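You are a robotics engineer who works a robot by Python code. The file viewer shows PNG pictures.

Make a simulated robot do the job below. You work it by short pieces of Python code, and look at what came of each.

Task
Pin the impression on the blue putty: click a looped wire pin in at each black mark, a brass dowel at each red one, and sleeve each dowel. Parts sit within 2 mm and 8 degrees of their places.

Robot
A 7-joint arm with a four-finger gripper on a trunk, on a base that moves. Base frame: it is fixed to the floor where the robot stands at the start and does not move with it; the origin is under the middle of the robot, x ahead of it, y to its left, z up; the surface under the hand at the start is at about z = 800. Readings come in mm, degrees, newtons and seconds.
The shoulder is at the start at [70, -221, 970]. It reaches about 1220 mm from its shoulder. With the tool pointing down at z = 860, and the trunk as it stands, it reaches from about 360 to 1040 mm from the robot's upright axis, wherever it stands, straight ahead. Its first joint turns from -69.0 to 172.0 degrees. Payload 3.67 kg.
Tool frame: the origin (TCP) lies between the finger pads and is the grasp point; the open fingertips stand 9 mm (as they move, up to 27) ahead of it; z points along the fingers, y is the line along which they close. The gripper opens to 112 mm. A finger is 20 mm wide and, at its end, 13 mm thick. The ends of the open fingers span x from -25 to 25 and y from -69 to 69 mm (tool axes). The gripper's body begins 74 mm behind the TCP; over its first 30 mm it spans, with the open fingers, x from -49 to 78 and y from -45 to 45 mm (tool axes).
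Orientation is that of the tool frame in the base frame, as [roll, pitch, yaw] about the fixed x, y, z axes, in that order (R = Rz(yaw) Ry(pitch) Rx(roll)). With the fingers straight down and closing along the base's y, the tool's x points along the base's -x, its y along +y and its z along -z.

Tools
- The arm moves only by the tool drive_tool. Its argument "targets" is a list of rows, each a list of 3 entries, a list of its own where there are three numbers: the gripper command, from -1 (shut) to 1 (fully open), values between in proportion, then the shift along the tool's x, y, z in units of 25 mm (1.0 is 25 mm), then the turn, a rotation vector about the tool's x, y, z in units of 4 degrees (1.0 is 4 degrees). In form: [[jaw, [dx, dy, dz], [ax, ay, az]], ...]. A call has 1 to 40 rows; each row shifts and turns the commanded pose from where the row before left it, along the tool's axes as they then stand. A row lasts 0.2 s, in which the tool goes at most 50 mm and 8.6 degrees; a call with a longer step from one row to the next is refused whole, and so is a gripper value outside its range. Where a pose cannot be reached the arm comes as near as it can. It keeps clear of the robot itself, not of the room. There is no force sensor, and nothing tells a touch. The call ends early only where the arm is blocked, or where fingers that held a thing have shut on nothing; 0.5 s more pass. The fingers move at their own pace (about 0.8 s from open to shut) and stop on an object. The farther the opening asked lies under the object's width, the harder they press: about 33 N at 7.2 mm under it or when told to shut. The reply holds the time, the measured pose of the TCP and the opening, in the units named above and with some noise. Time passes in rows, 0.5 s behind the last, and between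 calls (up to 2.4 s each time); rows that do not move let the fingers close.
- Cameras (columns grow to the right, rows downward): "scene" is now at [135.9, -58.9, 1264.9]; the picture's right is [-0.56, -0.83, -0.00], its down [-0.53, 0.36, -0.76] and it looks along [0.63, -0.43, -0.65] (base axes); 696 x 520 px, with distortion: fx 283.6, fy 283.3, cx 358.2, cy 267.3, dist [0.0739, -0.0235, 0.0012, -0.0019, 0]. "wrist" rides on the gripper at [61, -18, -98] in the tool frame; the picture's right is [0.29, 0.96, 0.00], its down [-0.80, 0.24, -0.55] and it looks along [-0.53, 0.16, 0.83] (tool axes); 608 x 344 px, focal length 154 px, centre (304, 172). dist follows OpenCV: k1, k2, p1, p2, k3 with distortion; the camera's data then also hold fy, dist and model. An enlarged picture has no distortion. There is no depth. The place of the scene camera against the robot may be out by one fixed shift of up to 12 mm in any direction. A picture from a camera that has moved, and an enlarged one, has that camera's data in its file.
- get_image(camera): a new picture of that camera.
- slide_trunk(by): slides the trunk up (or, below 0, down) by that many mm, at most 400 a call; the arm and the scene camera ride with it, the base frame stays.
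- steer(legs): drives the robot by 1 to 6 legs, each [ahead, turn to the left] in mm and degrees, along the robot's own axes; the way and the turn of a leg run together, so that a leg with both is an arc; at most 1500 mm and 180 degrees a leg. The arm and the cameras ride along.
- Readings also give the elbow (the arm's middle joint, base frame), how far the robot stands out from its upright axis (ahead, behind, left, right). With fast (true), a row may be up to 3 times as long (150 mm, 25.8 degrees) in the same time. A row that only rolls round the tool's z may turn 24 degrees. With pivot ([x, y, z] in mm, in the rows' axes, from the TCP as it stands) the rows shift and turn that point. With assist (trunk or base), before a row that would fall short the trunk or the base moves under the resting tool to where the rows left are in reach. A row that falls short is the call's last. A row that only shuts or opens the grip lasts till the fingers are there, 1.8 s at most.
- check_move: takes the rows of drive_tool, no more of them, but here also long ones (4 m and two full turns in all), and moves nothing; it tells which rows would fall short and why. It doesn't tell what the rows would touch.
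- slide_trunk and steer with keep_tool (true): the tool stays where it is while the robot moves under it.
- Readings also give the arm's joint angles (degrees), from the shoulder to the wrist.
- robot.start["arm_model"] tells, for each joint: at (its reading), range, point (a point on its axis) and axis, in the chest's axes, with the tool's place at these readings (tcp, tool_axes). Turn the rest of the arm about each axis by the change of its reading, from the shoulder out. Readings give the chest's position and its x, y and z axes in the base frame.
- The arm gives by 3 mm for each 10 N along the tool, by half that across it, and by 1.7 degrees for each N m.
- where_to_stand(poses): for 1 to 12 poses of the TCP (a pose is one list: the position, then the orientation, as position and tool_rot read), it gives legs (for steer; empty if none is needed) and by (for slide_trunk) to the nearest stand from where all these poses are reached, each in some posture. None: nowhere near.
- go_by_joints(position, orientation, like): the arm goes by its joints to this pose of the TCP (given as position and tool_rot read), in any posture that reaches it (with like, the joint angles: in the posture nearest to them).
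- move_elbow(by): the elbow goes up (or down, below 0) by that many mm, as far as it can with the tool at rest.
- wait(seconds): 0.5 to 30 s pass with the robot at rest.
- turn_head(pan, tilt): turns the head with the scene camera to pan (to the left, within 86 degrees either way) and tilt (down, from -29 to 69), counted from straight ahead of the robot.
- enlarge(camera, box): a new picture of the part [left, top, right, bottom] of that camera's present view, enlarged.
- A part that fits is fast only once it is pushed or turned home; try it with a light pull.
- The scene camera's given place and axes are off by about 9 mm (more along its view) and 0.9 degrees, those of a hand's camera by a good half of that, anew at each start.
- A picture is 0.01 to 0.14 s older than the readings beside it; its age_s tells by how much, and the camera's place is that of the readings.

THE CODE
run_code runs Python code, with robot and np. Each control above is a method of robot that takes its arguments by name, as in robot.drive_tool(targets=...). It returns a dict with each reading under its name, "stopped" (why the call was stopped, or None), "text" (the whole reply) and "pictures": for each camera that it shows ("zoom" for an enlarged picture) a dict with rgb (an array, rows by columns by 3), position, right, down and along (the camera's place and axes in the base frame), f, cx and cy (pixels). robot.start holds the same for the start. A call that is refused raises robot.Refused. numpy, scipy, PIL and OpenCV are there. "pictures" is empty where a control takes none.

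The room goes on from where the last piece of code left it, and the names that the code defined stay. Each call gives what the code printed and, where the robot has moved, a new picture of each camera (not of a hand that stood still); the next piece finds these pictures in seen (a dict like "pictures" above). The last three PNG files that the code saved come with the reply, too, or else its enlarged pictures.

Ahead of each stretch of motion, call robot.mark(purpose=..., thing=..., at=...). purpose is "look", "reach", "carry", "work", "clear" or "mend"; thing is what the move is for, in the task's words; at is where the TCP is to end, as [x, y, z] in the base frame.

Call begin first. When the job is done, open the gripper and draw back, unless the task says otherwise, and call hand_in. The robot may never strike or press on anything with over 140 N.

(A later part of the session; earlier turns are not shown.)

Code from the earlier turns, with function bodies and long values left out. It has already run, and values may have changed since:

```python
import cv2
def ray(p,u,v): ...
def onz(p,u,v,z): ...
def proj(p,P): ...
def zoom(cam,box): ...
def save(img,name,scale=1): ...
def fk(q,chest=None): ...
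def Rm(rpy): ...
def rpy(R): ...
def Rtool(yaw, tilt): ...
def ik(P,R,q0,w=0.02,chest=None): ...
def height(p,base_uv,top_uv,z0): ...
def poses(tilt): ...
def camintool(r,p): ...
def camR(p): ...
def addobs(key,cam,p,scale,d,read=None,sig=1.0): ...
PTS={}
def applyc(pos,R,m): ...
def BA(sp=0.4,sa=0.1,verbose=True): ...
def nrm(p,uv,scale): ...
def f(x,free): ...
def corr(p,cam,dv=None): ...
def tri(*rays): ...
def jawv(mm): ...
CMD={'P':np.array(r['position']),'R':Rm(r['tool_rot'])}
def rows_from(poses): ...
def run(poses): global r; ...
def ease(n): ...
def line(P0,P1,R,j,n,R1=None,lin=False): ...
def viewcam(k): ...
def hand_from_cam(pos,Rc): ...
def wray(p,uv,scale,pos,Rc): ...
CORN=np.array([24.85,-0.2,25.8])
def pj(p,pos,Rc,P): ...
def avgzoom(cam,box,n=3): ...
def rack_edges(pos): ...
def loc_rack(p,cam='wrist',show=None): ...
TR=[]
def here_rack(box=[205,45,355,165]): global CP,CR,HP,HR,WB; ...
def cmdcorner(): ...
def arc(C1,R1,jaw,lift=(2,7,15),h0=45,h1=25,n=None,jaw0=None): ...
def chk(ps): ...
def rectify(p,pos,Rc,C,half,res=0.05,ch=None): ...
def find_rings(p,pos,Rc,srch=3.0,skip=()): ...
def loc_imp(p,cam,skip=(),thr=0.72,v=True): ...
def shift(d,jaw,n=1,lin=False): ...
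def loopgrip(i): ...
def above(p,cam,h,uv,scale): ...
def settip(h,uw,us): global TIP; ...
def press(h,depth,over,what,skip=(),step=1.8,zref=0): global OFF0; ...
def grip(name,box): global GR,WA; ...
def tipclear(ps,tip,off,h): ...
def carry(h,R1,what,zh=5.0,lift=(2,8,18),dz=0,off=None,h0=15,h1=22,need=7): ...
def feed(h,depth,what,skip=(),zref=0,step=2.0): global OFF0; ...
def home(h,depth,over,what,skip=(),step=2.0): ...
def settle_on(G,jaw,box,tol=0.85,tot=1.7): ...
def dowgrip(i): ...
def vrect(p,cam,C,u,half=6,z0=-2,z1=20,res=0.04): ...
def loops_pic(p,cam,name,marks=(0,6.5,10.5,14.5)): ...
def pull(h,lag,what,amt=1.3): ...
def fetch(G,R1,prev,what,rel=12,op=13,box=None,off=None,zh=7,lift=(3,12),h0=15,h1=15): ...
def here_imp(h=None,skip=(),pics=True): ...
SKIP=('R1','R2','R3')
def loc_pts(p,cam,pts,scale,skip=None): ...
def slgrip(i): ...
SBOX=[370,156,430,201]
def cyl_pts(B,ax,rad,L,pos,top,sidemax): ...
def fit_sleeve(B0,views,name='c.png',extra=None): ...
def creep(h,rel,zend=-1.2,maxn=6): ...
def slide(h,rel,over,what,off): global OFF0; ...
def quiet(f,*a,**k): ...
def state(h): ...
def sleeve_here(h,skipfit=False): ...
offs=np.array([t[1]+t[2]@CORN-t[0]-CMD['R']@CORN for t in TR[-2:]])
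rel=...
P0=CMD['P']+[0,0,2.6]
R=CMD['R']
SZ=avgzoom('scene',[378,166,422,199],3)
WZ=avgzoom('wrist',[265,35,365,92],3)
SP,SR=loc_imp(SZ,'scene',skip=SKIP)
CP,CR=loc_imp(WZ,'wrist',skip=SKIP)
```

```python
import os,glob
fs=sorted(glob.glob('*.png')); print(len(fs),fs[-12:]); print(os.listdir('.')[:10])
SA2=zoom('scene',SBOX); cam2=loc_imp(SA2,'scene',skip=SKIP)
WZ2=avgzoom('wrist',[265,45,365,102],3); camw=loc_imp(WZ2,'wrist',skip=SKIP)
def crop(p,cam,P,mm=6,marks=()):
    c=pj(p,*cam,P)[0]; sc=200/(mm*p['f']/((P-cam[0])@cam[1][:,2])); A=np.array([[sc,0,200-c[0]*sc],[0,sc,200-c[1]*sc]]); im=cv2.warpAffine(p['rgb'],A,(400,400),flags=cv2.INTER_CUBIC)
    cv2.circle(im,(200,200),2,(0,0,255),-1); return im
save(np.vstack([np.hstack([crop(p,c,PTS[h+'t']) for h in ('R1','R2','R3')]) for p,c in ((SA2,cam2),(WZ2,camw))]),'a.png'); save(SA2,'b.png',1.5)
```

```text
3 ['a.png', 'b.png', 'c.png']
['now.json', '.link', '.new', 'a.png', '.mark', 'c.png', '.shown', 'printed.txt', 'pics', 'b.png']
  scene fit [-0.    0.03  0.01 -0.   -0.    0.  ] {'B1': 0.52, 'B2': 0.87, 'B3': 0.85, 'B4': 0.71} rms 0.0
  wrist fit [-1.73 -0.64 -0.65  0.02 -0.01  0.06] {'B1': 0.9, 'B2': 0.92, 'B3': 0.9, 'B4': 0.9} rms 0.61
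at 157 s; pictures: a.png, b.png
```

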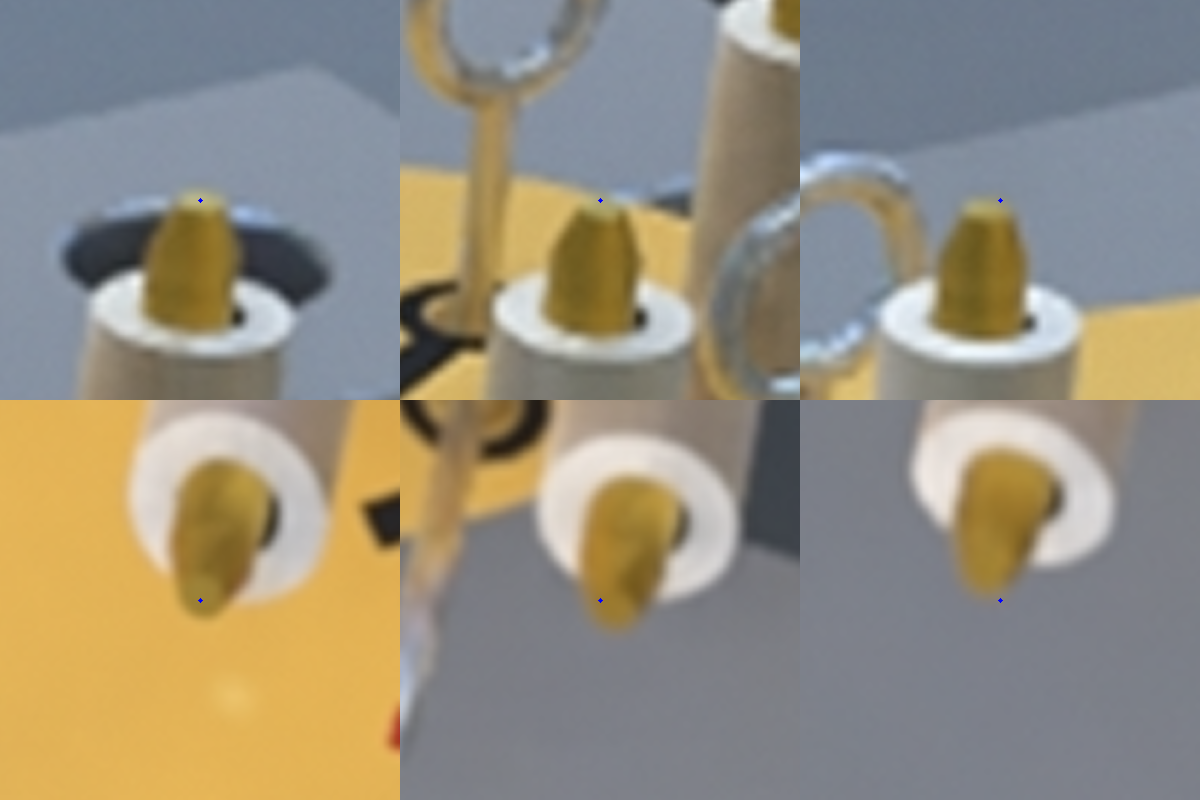

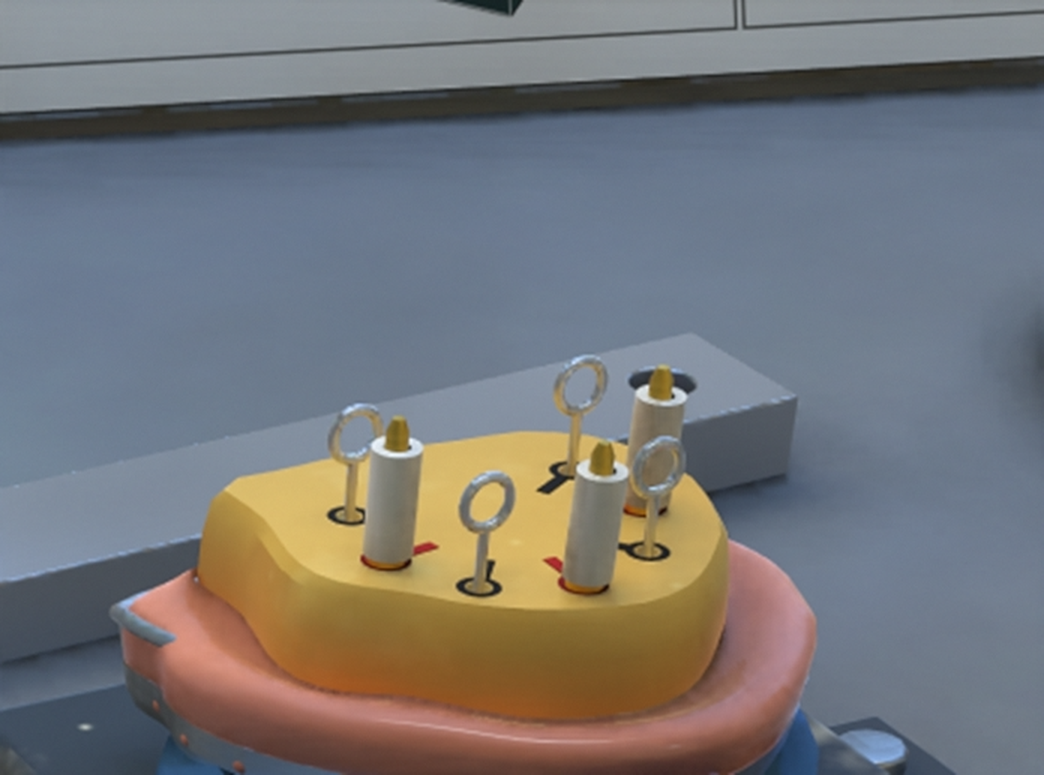

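Request:
hand_in()

```text
Handed in.
```

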